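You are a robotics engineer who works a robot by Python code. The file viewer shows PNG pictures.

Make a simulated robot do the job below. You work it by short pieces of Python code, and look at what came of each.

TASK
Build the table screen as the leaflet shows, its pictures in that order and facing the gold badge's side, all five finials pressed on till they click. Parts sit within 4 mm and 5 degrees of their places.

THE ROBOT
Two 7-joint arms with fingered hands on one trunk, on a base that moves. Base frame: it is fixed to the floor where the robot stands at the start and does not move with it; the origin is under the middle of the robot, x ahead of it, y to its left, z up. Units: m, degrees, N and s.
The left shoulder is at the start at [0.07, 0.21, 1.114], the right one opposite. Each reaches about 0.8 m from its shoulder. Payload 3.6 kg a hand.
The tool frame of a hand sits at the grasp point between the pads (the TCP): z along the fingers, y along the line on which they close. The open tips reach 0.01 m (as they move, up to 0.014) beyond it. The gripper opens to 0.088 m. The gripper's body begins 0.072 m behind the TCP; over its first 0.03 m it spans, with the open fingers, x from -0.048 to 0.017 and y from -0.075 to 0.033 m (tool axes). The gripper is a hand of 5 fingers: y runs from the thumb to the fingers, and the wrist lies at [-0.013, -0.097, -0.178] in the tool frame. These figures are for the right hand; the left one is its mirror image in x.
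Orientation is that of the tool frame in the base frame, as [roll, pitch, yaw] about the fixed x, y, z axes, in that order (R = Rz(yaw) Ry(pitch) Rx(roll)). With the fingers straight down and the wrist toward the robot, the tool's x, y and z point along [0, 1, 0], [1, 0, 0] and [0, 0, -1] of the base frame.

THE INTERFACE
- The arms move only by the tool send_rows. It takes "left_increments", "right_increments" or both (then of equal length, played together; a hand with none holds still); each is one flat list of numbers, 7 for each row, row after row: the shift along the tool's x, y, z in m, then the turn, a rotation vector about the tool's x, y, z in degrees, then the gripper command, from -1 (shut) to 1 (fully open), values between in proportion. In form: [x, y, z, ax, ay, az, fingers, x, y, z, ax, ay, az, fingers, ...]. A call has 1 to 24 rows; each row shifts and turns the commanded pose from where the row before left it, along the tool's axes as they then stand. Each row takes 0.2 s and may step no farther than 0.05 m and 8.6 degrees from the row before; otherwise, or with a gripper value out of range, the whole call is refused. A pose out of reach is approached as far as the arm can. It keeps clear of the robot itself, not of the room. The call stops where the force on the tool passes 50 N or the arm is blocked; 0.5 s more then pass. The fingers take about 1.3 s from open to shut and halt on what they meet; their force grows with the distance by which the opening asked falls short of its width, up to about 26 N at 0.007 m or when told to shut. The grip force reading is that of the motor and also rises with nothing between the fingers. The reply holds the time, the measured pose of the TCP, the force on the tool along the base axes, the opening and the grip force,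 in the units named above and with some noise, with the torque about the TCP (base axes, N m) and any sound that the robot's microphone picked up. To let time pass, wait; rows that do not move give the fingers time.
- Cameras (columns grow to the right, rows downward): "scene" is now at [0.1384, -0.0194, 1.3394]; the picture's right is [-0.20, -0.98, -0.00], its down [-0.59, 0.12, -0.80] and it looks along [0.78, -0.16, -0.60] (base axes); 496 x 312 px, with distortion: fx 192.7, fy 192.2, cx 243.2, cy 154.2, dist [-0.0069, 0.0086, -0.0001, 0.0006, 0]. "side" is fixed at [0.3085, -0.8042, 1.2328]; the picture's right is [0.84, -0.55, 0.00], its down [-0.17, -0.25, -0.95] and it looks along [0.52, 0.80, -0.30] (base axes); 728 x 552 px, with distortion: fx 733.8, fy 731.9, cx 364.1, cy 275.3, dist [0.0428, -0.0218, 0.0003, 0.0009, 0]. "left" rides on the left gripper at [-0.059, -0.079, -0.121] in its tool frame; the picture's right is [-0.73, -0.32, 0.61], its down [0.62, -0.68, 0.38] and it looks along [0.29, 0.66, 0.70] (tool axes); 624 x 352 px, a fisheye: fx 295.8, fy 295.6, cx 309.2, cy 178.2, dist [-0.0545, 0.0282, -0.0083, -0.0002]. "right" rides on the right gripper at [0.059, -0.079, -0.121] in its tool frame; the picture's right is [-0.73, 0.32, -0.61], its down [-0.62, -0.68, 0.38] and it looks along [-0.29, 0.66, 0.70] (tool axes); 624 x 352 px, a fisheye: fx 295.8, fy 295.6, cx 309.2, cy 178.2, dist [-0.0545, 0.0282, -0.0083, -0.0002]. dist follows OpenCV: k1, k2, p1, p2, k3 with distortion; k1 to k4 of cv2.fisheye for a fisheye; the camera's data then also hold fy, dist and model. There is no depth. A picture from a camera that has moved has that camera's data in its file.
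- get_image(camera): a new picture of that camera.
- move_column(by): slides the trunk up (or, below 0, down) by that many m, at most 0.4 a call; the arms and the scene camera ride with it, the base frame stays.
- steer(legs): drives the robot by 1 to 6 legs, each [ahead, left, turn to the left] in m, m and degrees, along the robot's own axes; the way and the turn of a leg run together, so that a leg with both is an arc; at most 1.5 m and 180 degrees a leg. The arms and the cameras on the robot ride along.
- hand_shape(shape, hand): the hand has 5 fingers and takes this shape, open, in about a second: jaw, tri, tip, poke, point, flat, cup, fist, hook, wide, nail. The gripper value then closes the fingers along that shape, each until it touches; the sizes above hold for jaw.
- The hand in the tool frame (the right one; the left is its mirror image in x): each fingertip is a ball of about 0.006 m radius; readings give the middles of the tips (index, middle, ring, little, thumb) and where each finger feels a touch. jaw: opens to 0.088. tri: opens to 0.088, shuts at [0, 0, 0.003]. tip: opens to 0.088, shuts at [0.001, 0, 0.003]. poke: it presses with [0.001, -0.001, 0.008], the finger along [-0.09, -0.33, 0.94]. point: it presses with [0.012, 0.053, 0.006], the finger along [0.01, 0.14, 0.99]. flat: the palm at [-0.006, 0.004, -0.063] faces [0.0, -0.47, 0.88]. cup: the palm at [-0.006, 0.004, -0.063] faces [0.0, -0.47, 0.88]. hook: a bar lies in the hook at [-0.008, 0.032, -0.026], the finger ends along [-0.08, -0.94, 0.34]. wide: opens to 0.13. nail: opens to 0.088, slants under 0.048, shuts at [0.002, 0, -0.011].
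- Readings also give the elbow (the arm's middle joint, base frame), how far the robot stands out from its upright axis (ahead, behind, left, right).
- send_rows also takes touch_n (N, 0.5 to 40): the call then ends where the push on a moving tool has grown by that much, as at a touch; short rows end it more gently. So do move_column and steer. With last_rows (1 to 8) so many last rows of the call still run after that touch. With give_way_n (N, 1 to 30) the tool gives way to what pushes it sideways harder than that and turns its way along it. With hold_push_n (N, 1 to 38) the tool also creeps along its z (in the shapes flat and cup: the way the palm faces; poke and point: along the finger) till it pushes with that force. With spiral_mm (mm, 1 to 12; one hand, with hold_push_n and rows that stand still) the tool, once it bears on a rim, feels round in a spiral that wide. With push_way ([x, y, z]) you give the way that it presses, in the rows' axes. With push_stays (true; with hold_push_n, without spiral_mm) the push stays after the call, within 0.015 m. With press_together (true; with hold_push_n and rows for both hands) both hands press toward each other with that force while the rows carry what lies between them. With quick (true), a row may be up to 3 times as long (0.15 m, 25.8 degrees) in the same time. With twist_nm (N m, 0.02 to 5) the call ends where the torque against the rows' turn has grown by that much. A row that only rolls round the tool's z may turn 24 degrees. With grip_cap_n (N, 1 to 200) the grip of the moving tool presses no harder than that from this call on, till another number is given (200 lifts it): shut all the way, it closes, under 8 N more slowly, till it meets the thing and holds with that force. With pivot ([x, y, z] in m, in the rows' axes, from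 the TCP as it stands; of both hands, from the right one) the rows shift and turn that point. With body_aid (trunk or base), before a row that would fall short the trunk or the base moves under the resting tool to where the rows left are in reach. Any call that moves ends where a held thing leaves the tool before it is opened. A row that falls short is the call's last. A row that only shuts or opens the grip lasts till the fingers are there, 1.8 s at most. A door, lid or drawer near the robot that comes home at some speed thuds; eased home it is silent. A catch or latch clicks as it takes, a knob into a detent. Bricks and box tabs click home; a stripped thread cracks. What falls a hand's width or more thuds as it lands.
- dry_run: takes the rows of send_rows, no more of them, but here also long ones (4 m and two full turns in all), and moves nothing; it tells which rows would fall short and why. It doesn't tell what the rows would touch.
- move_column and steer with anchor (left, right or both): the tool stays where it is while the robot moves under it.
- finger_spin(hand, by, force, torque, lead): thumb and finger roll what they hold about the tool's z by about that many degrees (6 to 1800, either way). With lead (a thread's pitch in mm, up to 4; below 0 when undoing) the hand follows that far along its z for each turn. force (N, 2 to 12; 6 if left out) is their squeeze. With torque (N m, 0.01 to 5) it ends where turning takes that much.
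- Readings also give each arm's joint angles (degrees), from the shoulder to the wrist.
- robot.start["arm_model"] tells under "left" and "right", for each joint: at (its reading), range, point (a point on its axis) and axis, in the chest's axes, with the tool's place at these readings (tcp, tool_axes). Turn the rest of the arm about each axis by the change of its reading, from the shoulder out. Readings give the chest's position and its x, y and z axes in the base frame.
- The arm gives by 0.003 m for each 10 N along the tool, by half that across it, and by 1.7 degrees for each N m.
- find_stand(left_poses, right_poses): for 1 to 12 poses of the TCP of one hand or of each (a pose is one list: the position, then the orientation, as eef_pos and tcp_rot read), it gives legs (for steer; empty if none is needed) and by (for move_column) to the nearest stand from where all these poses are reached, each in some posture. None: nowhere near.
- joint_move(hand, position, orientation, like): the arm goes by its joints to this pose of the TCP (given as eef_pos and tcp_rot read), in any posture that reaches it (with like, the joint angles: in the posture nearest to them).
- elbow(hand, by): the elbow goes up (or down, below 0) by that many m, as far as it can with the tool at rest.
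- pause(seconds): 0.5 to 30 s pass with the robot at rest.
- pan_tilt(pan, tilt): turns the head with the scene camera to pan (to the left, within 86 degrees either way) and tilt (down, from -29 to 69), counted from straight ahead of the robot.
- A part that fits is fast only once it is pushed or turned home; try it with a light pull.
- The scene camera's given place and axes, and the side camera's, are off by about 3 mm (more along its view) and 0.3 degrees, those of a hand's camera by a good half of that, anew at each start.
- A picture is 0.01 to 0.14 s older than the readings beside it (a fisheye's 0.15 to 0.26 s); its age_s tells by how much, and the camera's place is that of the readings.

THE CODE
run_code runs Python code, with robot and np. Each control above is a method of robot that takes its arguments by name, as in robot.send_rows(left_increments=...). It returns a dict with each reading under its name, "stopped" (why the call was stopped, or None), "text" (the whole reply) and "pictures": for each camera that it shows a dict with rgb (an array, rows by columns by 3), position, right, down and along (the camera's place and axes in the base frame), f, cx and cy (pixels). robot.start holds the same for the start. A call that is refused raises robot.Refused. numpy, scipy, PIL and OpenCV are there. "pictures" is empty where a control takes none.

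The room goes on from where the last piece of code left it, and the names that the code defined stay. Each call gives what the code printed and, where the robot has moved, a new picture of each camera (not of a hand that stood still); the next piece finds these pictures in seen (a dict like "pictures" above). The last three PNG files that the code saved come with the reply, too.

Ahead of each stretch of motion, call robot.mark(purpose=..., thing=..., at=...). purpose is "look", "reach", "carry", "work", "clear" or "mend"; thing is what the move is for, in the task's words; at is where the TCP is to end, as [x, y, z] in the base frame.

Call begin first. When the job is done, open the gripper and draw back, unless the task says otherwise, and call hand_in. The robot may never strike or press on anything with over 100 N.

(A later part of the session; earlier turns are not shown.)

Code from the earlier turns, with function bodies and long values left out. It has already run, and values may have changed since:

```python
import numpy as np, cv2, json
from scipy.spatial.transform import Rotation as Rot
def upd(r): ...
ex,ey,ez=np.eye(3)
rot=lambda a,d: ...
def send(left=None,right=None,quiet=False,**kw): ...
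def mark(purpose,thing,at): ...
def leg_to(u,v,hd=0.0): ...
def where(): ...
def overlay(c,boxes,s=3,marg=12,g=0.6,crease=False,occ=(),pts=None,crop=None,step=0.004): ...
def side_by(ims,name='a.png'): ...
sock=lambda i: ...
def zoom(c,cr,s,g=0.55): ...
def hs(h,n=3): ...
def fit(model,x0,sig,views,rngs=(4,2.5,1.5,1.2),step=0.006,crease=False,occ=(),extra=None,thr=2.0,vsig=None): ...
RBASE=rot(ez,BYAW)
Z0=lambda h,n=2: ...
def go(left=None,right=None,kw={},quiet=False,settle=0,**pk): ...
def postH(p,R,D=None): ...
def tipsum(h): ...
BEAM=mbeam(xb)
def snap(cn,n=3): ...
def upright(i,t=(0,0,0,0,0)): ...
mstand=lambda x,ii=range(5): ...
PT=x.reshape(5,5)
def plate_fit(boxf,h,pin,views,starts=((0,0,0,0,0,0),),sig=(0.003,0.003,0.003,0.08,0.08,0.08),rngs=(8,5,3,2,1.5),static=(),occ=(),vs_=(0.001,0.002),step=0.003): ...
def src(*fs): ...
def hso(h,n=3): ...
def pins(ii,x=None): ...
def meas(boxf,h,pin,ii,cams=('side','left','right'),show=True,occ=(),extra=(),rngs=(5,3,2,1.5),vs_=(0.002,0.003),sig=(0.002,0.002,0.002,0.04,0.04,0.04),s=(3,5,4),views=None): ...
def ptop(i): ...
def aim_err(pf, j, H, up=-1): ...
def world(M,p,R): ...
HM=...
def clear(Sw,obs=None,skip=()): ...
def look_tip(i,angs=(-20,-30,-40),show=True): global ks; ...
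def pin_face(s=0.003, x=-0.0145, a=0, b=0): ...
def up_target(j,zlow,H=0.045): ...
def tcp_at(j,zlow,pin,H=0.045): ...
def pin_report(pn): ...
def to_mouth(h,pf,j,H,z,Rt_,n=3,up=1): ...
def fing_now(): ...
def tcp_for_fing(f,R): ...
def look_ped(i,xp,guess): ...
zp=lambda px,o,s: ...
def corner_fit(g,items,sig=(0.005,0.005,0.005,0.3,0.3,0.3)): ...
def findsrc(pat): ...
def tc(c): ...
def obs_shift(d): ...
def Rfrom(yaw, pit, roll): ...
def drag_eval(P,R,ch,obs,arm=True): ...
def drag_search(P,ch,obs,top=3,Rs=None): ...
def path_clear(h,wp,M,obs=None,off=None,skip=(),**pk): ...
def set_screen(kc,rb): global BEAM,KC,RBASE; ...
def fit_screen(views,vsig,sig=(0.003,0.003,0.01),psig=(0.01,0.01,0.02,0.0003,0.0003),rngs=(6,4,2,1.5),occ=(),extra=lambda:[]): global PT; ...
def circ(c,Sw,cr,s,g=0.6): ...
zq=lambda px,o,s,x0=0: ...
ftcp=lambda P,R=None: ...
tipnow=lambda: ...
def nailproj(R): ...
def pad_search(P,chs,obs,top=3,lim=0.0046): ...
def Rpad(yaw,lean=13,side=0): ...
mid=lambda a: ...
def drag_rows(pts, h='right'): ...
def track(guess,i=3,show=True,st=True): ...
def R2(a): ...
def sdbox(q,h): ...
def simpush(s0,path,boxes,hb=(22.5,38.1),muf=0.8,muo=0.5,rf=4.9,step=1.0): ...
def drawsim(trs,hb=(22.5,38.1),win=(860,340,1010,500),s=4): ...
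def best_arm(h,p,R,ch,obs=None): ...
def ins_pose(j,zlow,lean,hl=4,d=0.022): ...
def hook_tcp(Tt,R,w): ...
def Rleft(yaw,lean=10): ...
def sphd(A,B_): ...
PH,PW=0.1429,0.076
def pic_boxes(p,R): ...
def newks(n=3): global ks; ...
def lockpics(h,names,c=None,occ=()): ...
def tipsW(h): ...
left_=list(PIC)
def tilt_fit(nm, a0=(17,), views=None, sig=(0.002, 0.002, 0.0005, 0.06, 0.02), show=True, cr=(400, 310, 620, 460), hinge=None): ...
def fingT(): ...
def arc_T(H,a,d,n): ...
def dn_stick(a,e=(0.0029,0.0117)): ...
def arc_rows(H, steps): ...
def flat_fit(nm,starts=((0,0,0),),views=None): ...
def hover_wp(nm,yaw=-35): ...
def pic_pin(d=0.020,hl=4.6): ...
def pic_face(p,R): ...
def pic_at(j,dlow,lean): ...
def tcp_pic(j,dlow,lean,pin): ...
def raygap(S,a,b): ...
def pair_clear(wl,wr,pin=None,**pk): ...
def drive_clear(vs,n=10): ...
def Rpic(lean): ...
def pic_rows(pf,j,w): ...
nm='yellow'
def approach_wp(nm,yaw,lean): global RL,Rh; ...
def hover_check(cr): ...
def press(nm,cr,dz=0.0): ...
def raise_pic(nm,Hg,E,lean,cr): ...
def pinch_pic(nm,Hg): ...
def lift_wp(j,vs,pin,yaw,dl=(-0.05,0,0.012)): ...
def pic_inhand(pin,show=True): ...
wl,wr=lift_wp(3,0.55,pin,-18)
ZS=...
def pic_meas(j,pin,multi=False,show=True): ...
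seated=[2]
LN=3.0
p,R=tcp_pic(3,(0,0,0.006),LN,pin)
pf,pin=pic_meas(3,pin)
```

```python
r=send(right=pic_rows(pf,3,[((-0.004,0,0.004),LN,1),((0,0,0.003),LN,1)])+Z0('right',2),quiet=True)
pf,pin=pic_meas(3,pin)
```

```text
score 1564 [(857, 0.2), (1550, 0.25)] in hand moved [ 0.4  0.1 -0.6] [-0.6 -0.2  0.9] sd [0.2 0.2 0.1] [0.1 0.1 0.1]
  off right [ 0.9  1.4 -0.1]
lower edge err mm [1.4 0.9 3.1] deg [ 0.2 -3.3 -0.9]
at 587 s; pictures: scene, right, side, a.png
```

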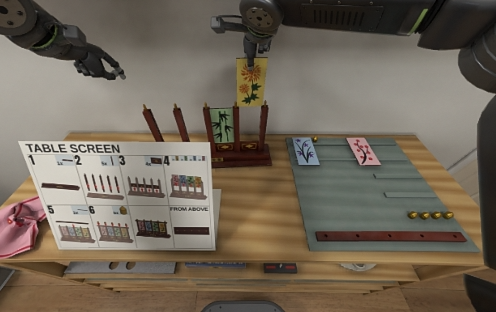

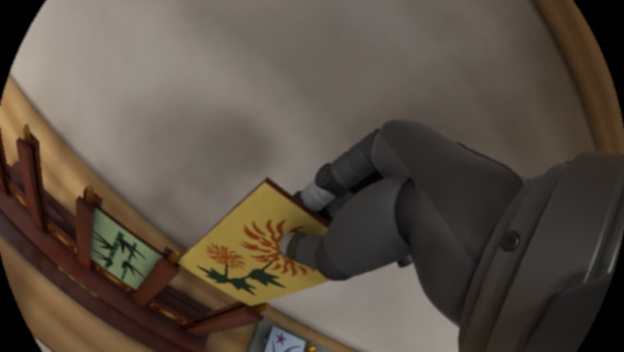

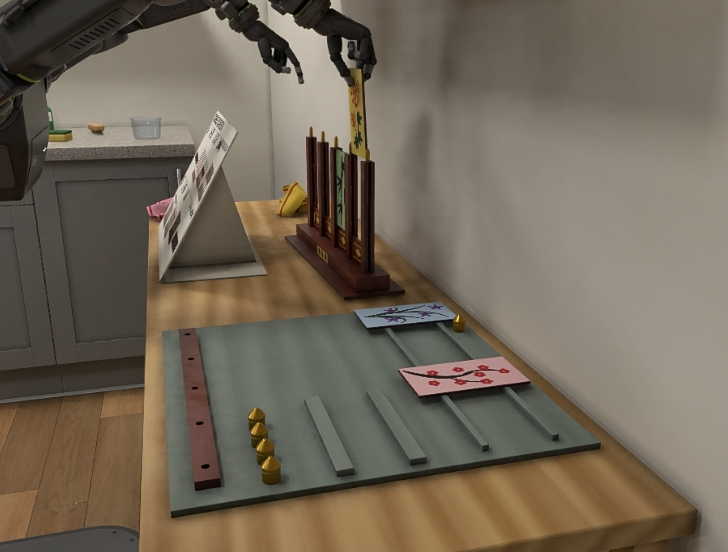

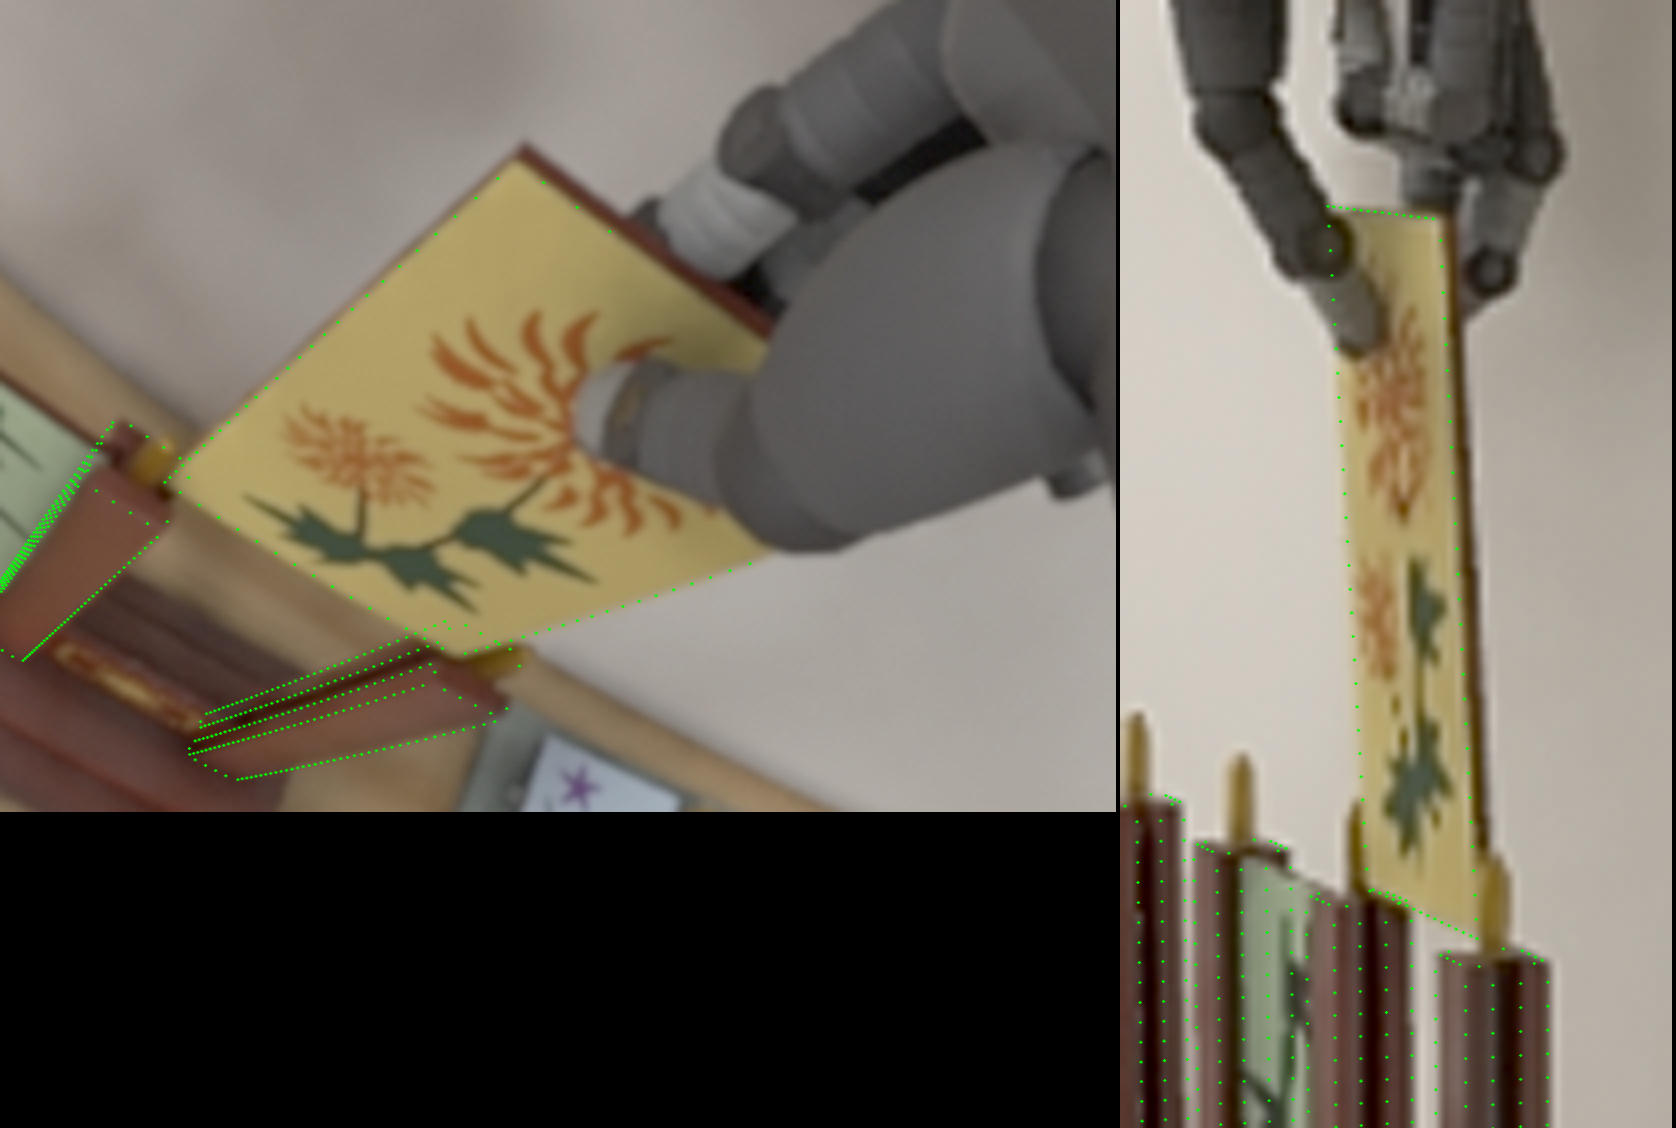

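```python
def enter(j,pf,ln,yw=0.0):
    rr=pic_rows(pf,j,[((0,0,0.002),ln,1),((0,0,-0.003),ln,3),((0.0002,0,-0.012),ln-0.5,3)])
    return send(right=rr+Z0('right',2),touch_n=2)
r=enter(3,pf,LN)
pf,pin=pic_meas(3,pin)
```

```text
t=589.1 stop=None
 r p=[0.861  0.529  1.1576] y=[0.985 0.011 0.172] z=[ 0.172  0.02  -0.985] F=[ 0.2  0.5 -0.7] w=0.0000 gf=12 xx--x el=[0.56 0.27 1.33] q=123 18 -110 86 78 -64 73
 {'right_mean force': [-0.3, -0.23, -0.34]}
score 1261 [(879, 0.23), (1481, 0.42)] in hand moved [0.2 1.2 1.8] [-0.4  1.1 -4. ] sd [0.2 0.2 0.1] [0.1 0.1 0.1]
  off right [-2.4 -0.7  2.3]
lower edge err mm [  0.6   0.7 -11.3] deg [ 0.8 -3.5  4.2]
at 589 s; pictures: scene, right, side, a.png
```

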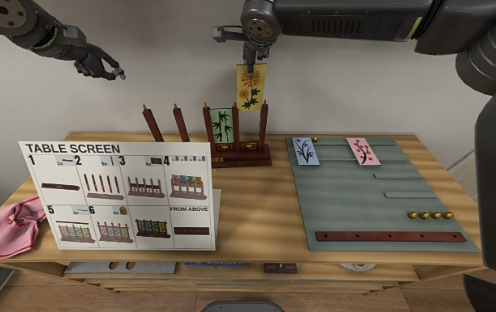

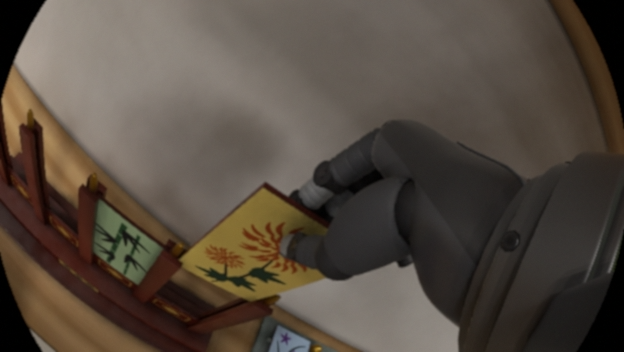

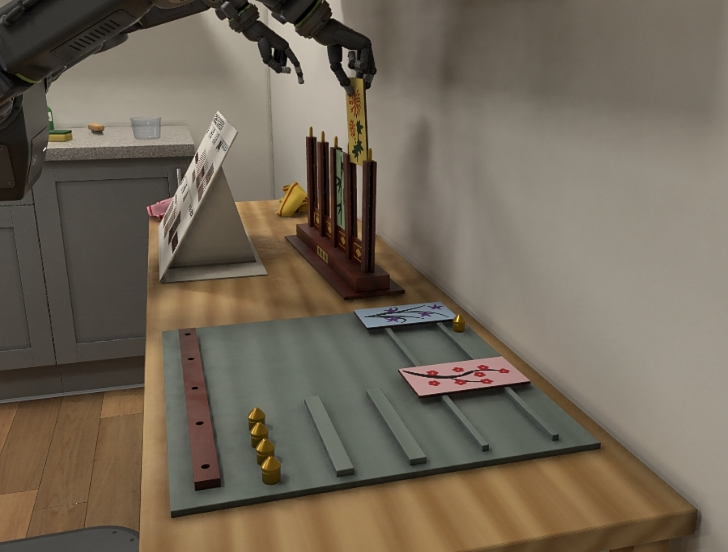

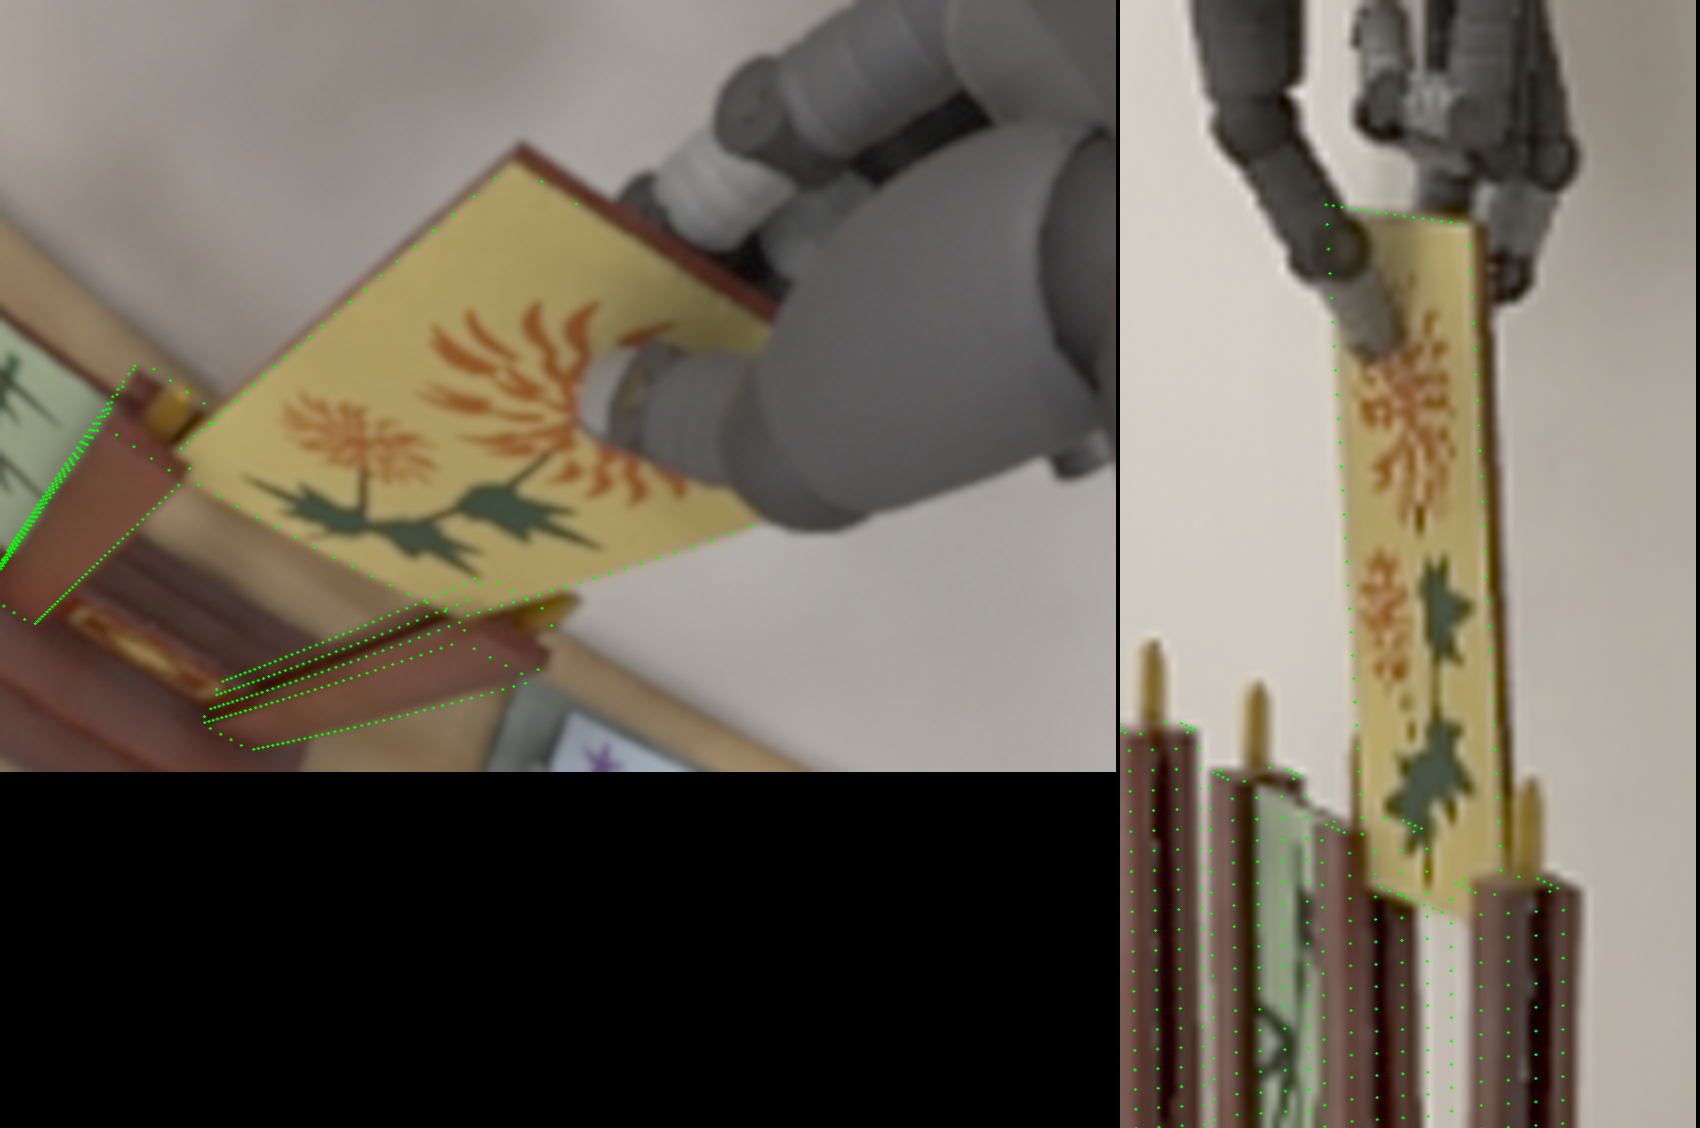

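```python
tipsum('right')
side_by([zoom(hs('right',6),(160,225,300,335),8,0.6),zoom(newks(8),(335,130,385,190),15,0.6)],'a.png')
side_by([zoom(hs('left',6),(540,0,624,110),9,0.6),zoom(snap('scene',6),(225,85,280,130),18,0.6)],'b.png')
```

```text
589.1 idx [8.8 2.  2.2] mid [-6.9  4.3  2.9] th [ 0.  -8.7  1.4] w 0.0 gf 11.8
at 589 s; pictures: a.png, b.png
```

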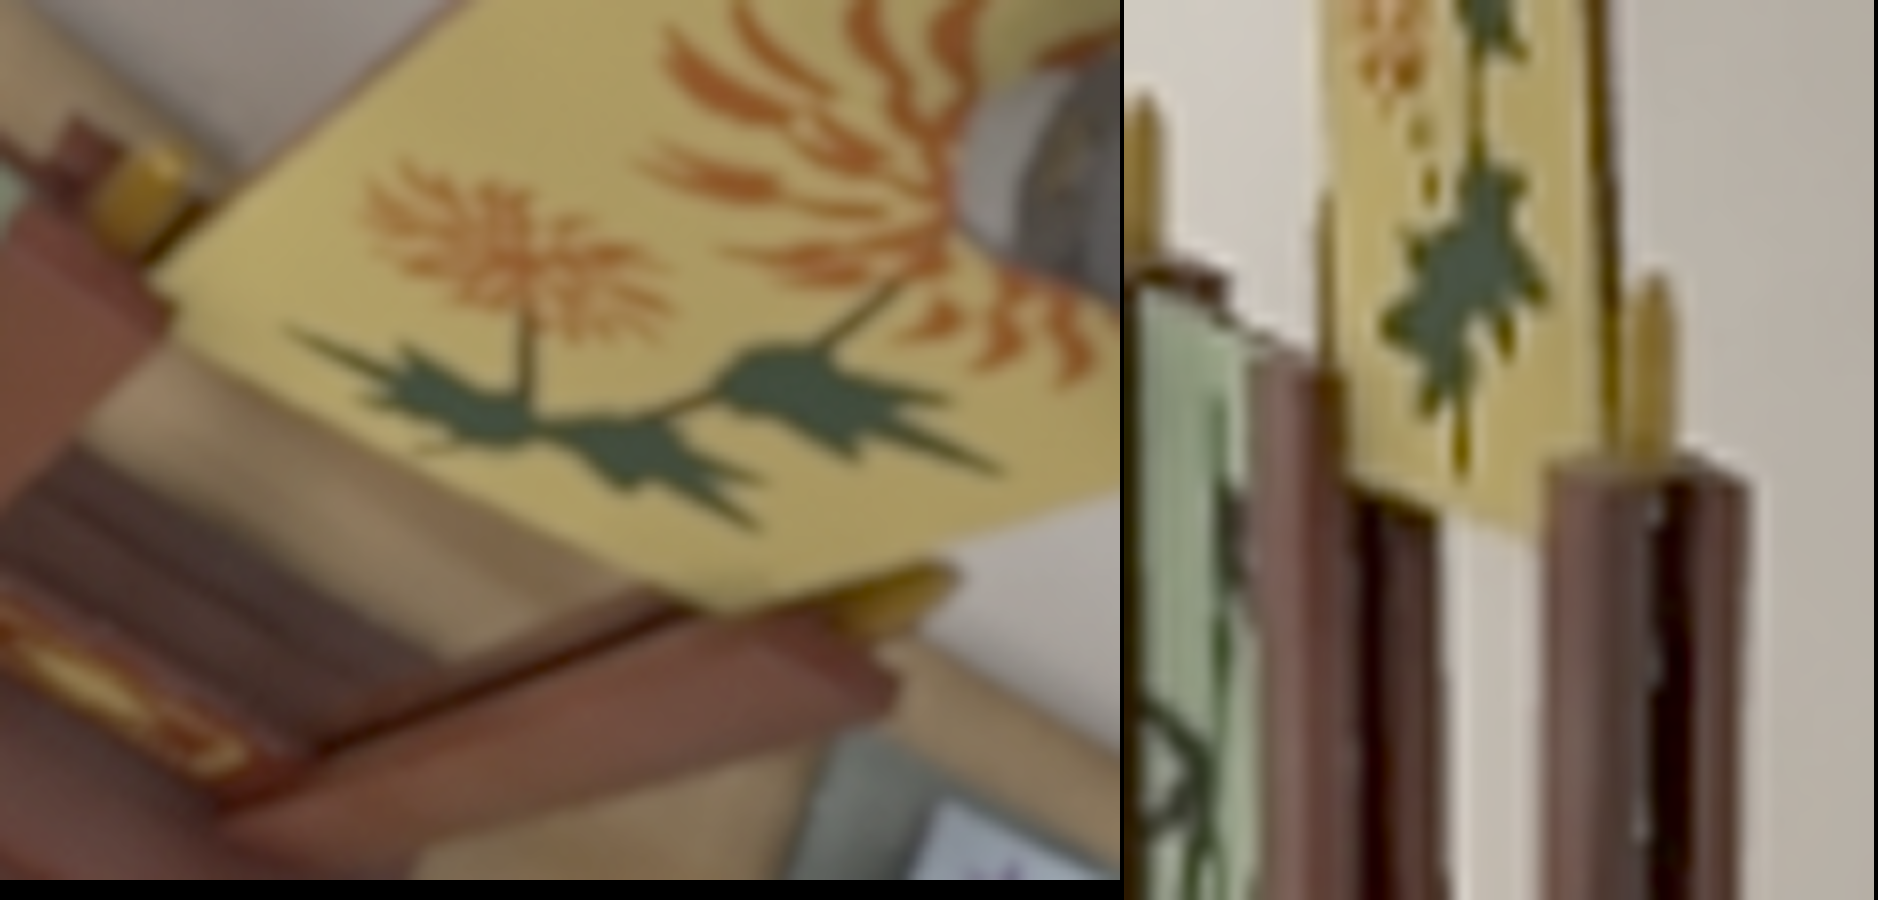

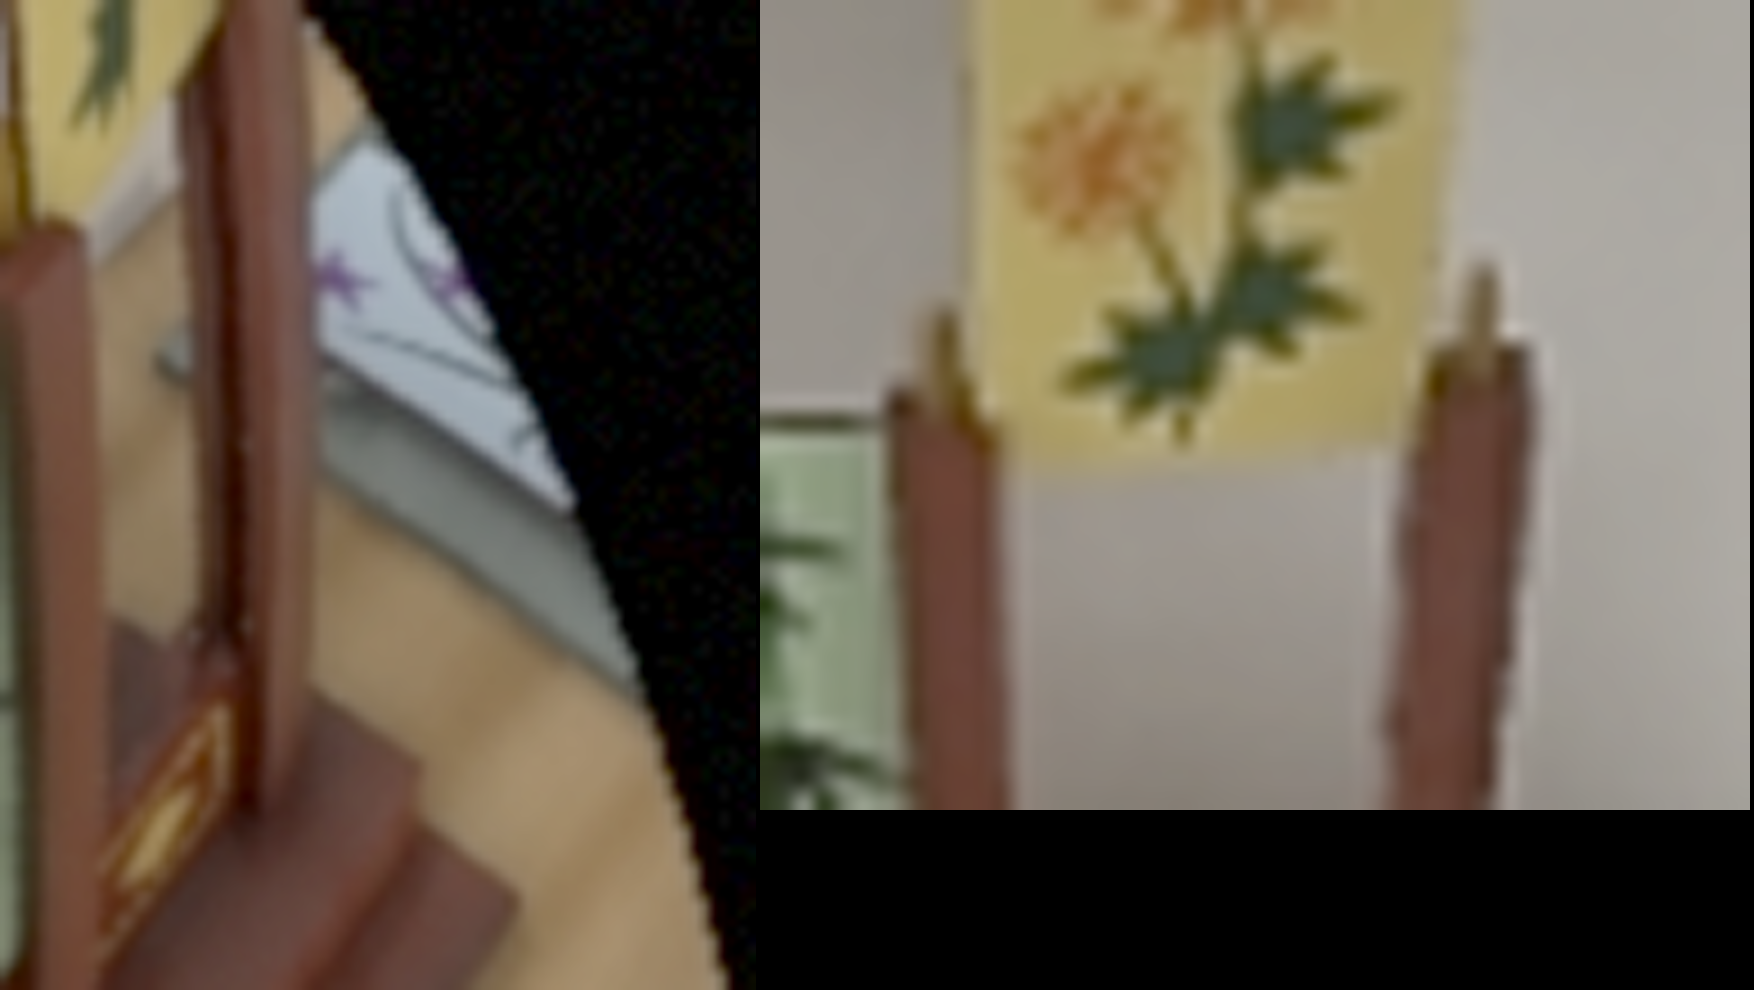

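```python
PT_up=PT.copy();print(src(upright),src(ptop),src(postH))
vw=[hso('right',6),newks(6),hs('left',6),snap('scene',6)]
def modp(x):
    P=PT_up.copy();P[3,:3]+=x[0:3];P[4,:3]+=x[3:6];P[4,3:]+=x[12:14]
    return mstand(P.ravel())+BEAM+pic_face(pf[0]+x[6:9],Rot.from_rotvec(x[9:12]).as_matrix()@pf[1])
best=None
for s in ((0,0.02),(0.015,0.02),(0.025,0.025),(-0.015,0.02)):
    x0=np.zeros(14);x0[3:5]=s
    x=fit(modp,x0,[0.02,0.02,0.03]*2+[0.002]*3+[0.03]*3+[0.0005]*2,vw,rngs=(5,3,2,1.5),step=0.003,vsig=[(0.003,0.003),(0.00005,0.00003),(0.006,0.004),(0.005,0.005)],occ=pins(range(5))+[pic_boxes(*pic_at(2,(0,0,-0.145),0))[0]])
    print('%.0f'%fit.score,fit.info,(x*1000).round(1))
    if best is None or fit.score>best[0]:best=(fit.score,x,fit.views)
_,x,fv=best;P=PT_up.copy();P[3,:3]+=x[0:3];P[4,:3]+=x[3:6];P[4,3:]+=x[12:14]
pfx=(pf[0]+x[6:9],Rot.from_rotvec(x[9:12]).as_matrix()@pf[1])
for i,sg in ((3,1),(4,-1)):
    q=upright(i,P[i]);c_=pfx[0]+pfx[1]@[-PH/2,sg*PW/2,0];PT=P;print(i,'top',(RBASE.T@(ptop(i)-sock(i))*1000).round(1),'corner rel top',(RBASE.T@(c_-ptop(i))*1000).round(1))
PT=PT_up.copy()
side_by([overlay(fv[0],modp(x),s=8,crop=(160,225,300,335),step=0.002),overlay(fv[1],modp(x),s=15,crop=(335,130,385,190))],'a.png')
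```

```text
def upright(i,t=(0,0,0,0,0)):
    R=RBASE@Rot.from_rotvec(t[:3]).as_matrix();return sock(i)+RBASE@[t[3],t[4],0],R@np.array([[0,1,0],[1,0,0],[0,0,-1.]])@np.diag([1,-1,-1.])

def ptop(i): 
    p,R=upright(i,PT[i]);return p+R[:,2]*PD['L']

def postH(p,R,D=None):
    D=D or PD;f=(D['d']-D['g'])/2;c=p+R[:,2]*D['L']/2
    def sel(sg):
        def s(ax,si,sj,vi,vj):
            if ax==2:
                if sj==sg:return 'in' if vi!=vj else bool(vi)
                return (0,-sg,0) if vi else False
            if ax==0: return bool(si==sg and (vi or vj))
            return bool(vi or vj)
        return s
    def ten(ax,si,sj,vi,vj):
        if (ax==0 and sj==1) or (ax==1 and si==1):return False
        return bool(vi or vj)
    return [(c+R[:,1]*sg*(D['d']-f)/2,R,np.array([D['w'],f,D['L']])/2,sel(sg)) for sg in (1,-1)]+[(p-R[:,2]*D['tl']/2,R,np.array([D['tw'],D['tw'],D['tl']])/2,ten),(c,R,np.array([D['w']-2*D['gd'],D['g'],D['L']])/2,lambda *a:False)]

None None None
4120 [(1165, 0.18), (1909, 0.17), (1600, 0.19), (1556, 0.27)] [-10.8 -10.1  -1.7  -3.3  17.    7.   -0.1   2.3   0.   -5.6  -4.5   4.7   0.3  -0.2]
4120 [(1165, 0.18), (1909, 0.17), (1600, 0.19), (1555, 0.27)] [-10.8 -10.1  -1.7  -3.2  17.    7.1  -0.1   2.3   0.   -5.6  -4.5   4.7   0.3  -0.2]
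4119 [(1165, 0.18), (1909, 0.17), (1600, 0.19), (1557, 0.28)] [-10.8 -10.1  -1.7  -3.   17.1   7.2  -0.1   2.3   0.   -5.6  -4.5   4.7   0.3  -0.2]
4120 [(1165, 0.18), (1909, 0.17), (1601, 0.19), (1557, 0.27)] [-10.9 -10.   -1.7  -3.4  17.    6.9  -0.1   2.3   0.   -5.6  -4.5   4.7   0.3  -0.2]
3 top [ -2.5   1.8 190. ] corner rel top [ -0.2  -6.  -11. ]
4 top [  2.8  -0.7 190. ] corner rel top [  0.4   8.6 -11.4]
at 589 s; pictures: a.png
```

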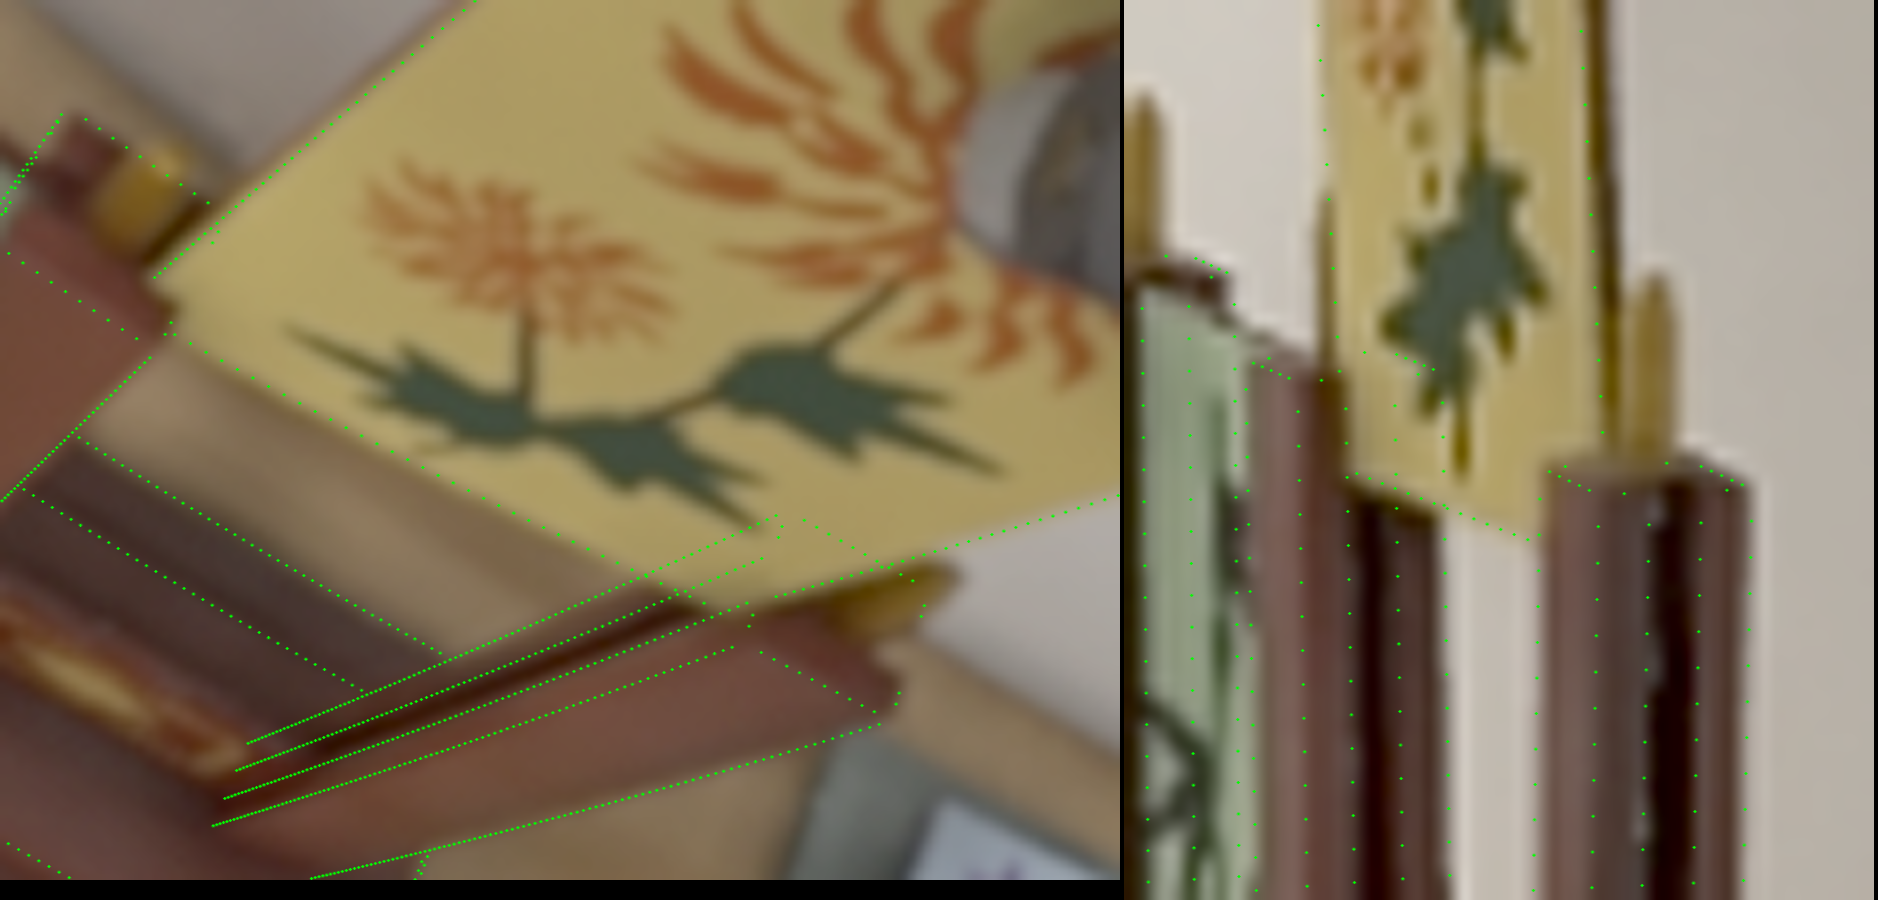

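```python
r=send(right=pic_rows(pfx,3,[((0,0.001,-0.016),2.5,1),((0.0002,0,-0.028),2,1),((0.0004,0,-0.045),1.3,2)])+Z0('right',2))
pf,pin=pic_meas(3,pin)
```

```text
t=590.4 stop=None
 r p=[0.8654 0.5283 1.1239] y=[ 0.991 -0.061  0.122] z=[ 0.122 -0.002 -0.993] F=[0.8 0.2 0.8] w=0.0006 gf=12 xx--x el=[0.58 0.28 1.32] q=120 16 -111 84 77 -66 77
 {'right_mean force': [0.05, -0.29, -0.32]}
score 1204 [(714, 0.26), (1502, 0.38)] in hand moved [-0.1 -1.2 -3. ] [-0.3 -0.5  4.3] sd [0.2 0.2 0.1] [0.2 0.1 0.1]
  off right [ 0.2 -0.4 -0. ]
lower edge err mm [  0.2  -1.4 -44.7] deg [ 0.4 -1.  -4.2]
at 590 s; pictures: scene, right, side, a.png
```

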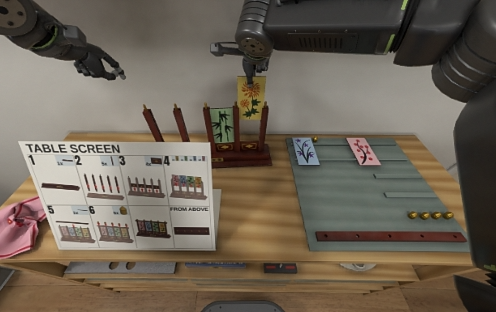

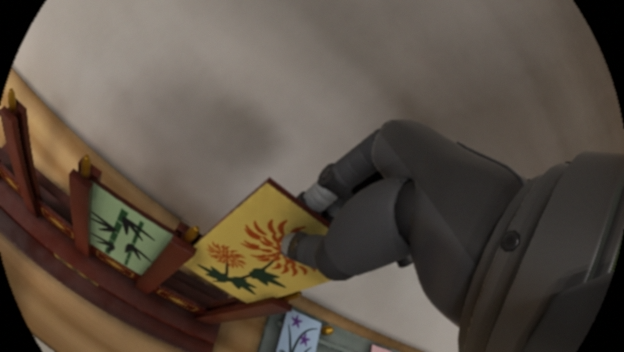

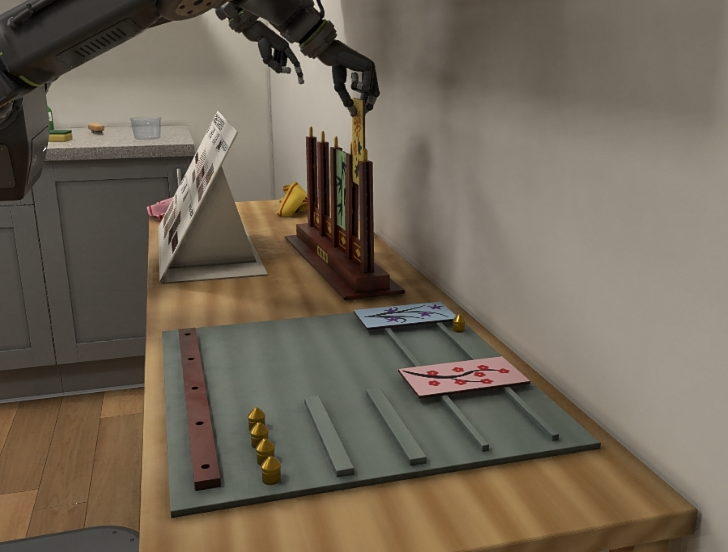

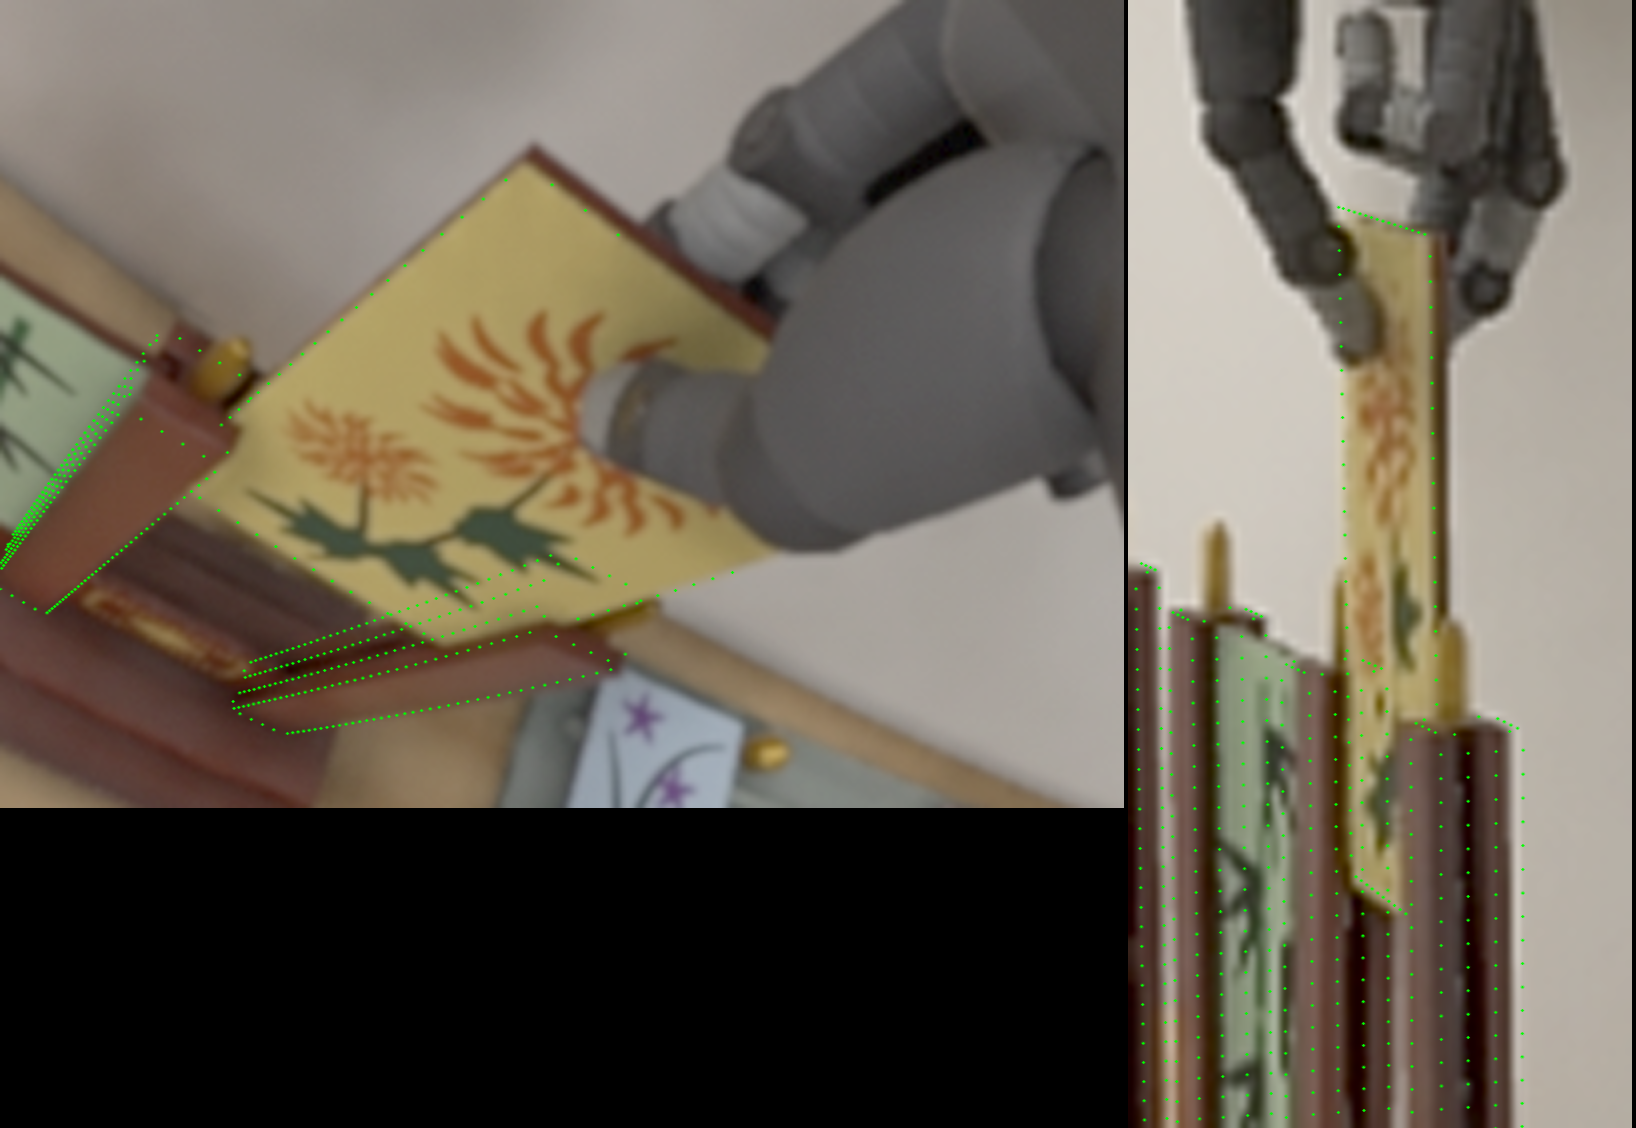

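```python
pfh=(pf[0],rot(ez,1.8)@pf[1])
for dpt in (0.125,0.13,0.135):
    p,R=tcp_pic(3,(0,0,-dpt),0,pin);print(dpt,clear(world(HM['tri'],p,R)))
r=send(right=pic_rows(pfh,3,[((0.0004,0,-0.058),0.8,1),((0.0004,0,-0.11),0.2,3),((0.0003,0,-0.127),0,2)])+Z0('right',1));tipsum('right')
side_by([zoom(hs('right',3),(120,120,460,352),3,0.6),zoom(newks(3),(320,100,400,280),6,0.6)],'a.png')
```

```text
0.125 (np.float64(0.00796456337567647), 'pin4', np.int64(64))
0.13 (np.float64(0.003412596801748386), 'pin4', np.int64(64))
0.135 (np.float64(-0.0004497185337636088), 'pin4', np.int64(64))
t=592.1 stop=None
 r p=[0.8673 0.5314 1.0408] y=[ 0.993 -0.02   0.115] z=[ 0.115 -0.008 -0.993] F=[ 0.1 -0.1 -0.2] w=0.0006 gf=12 xx--x el=[0.59 0.28 1.28] q=113 16 -115 86 68 -60 82
592.1 idx [6.7 2.3 3.1] mid [-6.9  4.3  2.9] th [ 0.  -8.7  1.4] w 0.6 gf 12.3
at 592 s; pictures: scene, right, side, a.png
```

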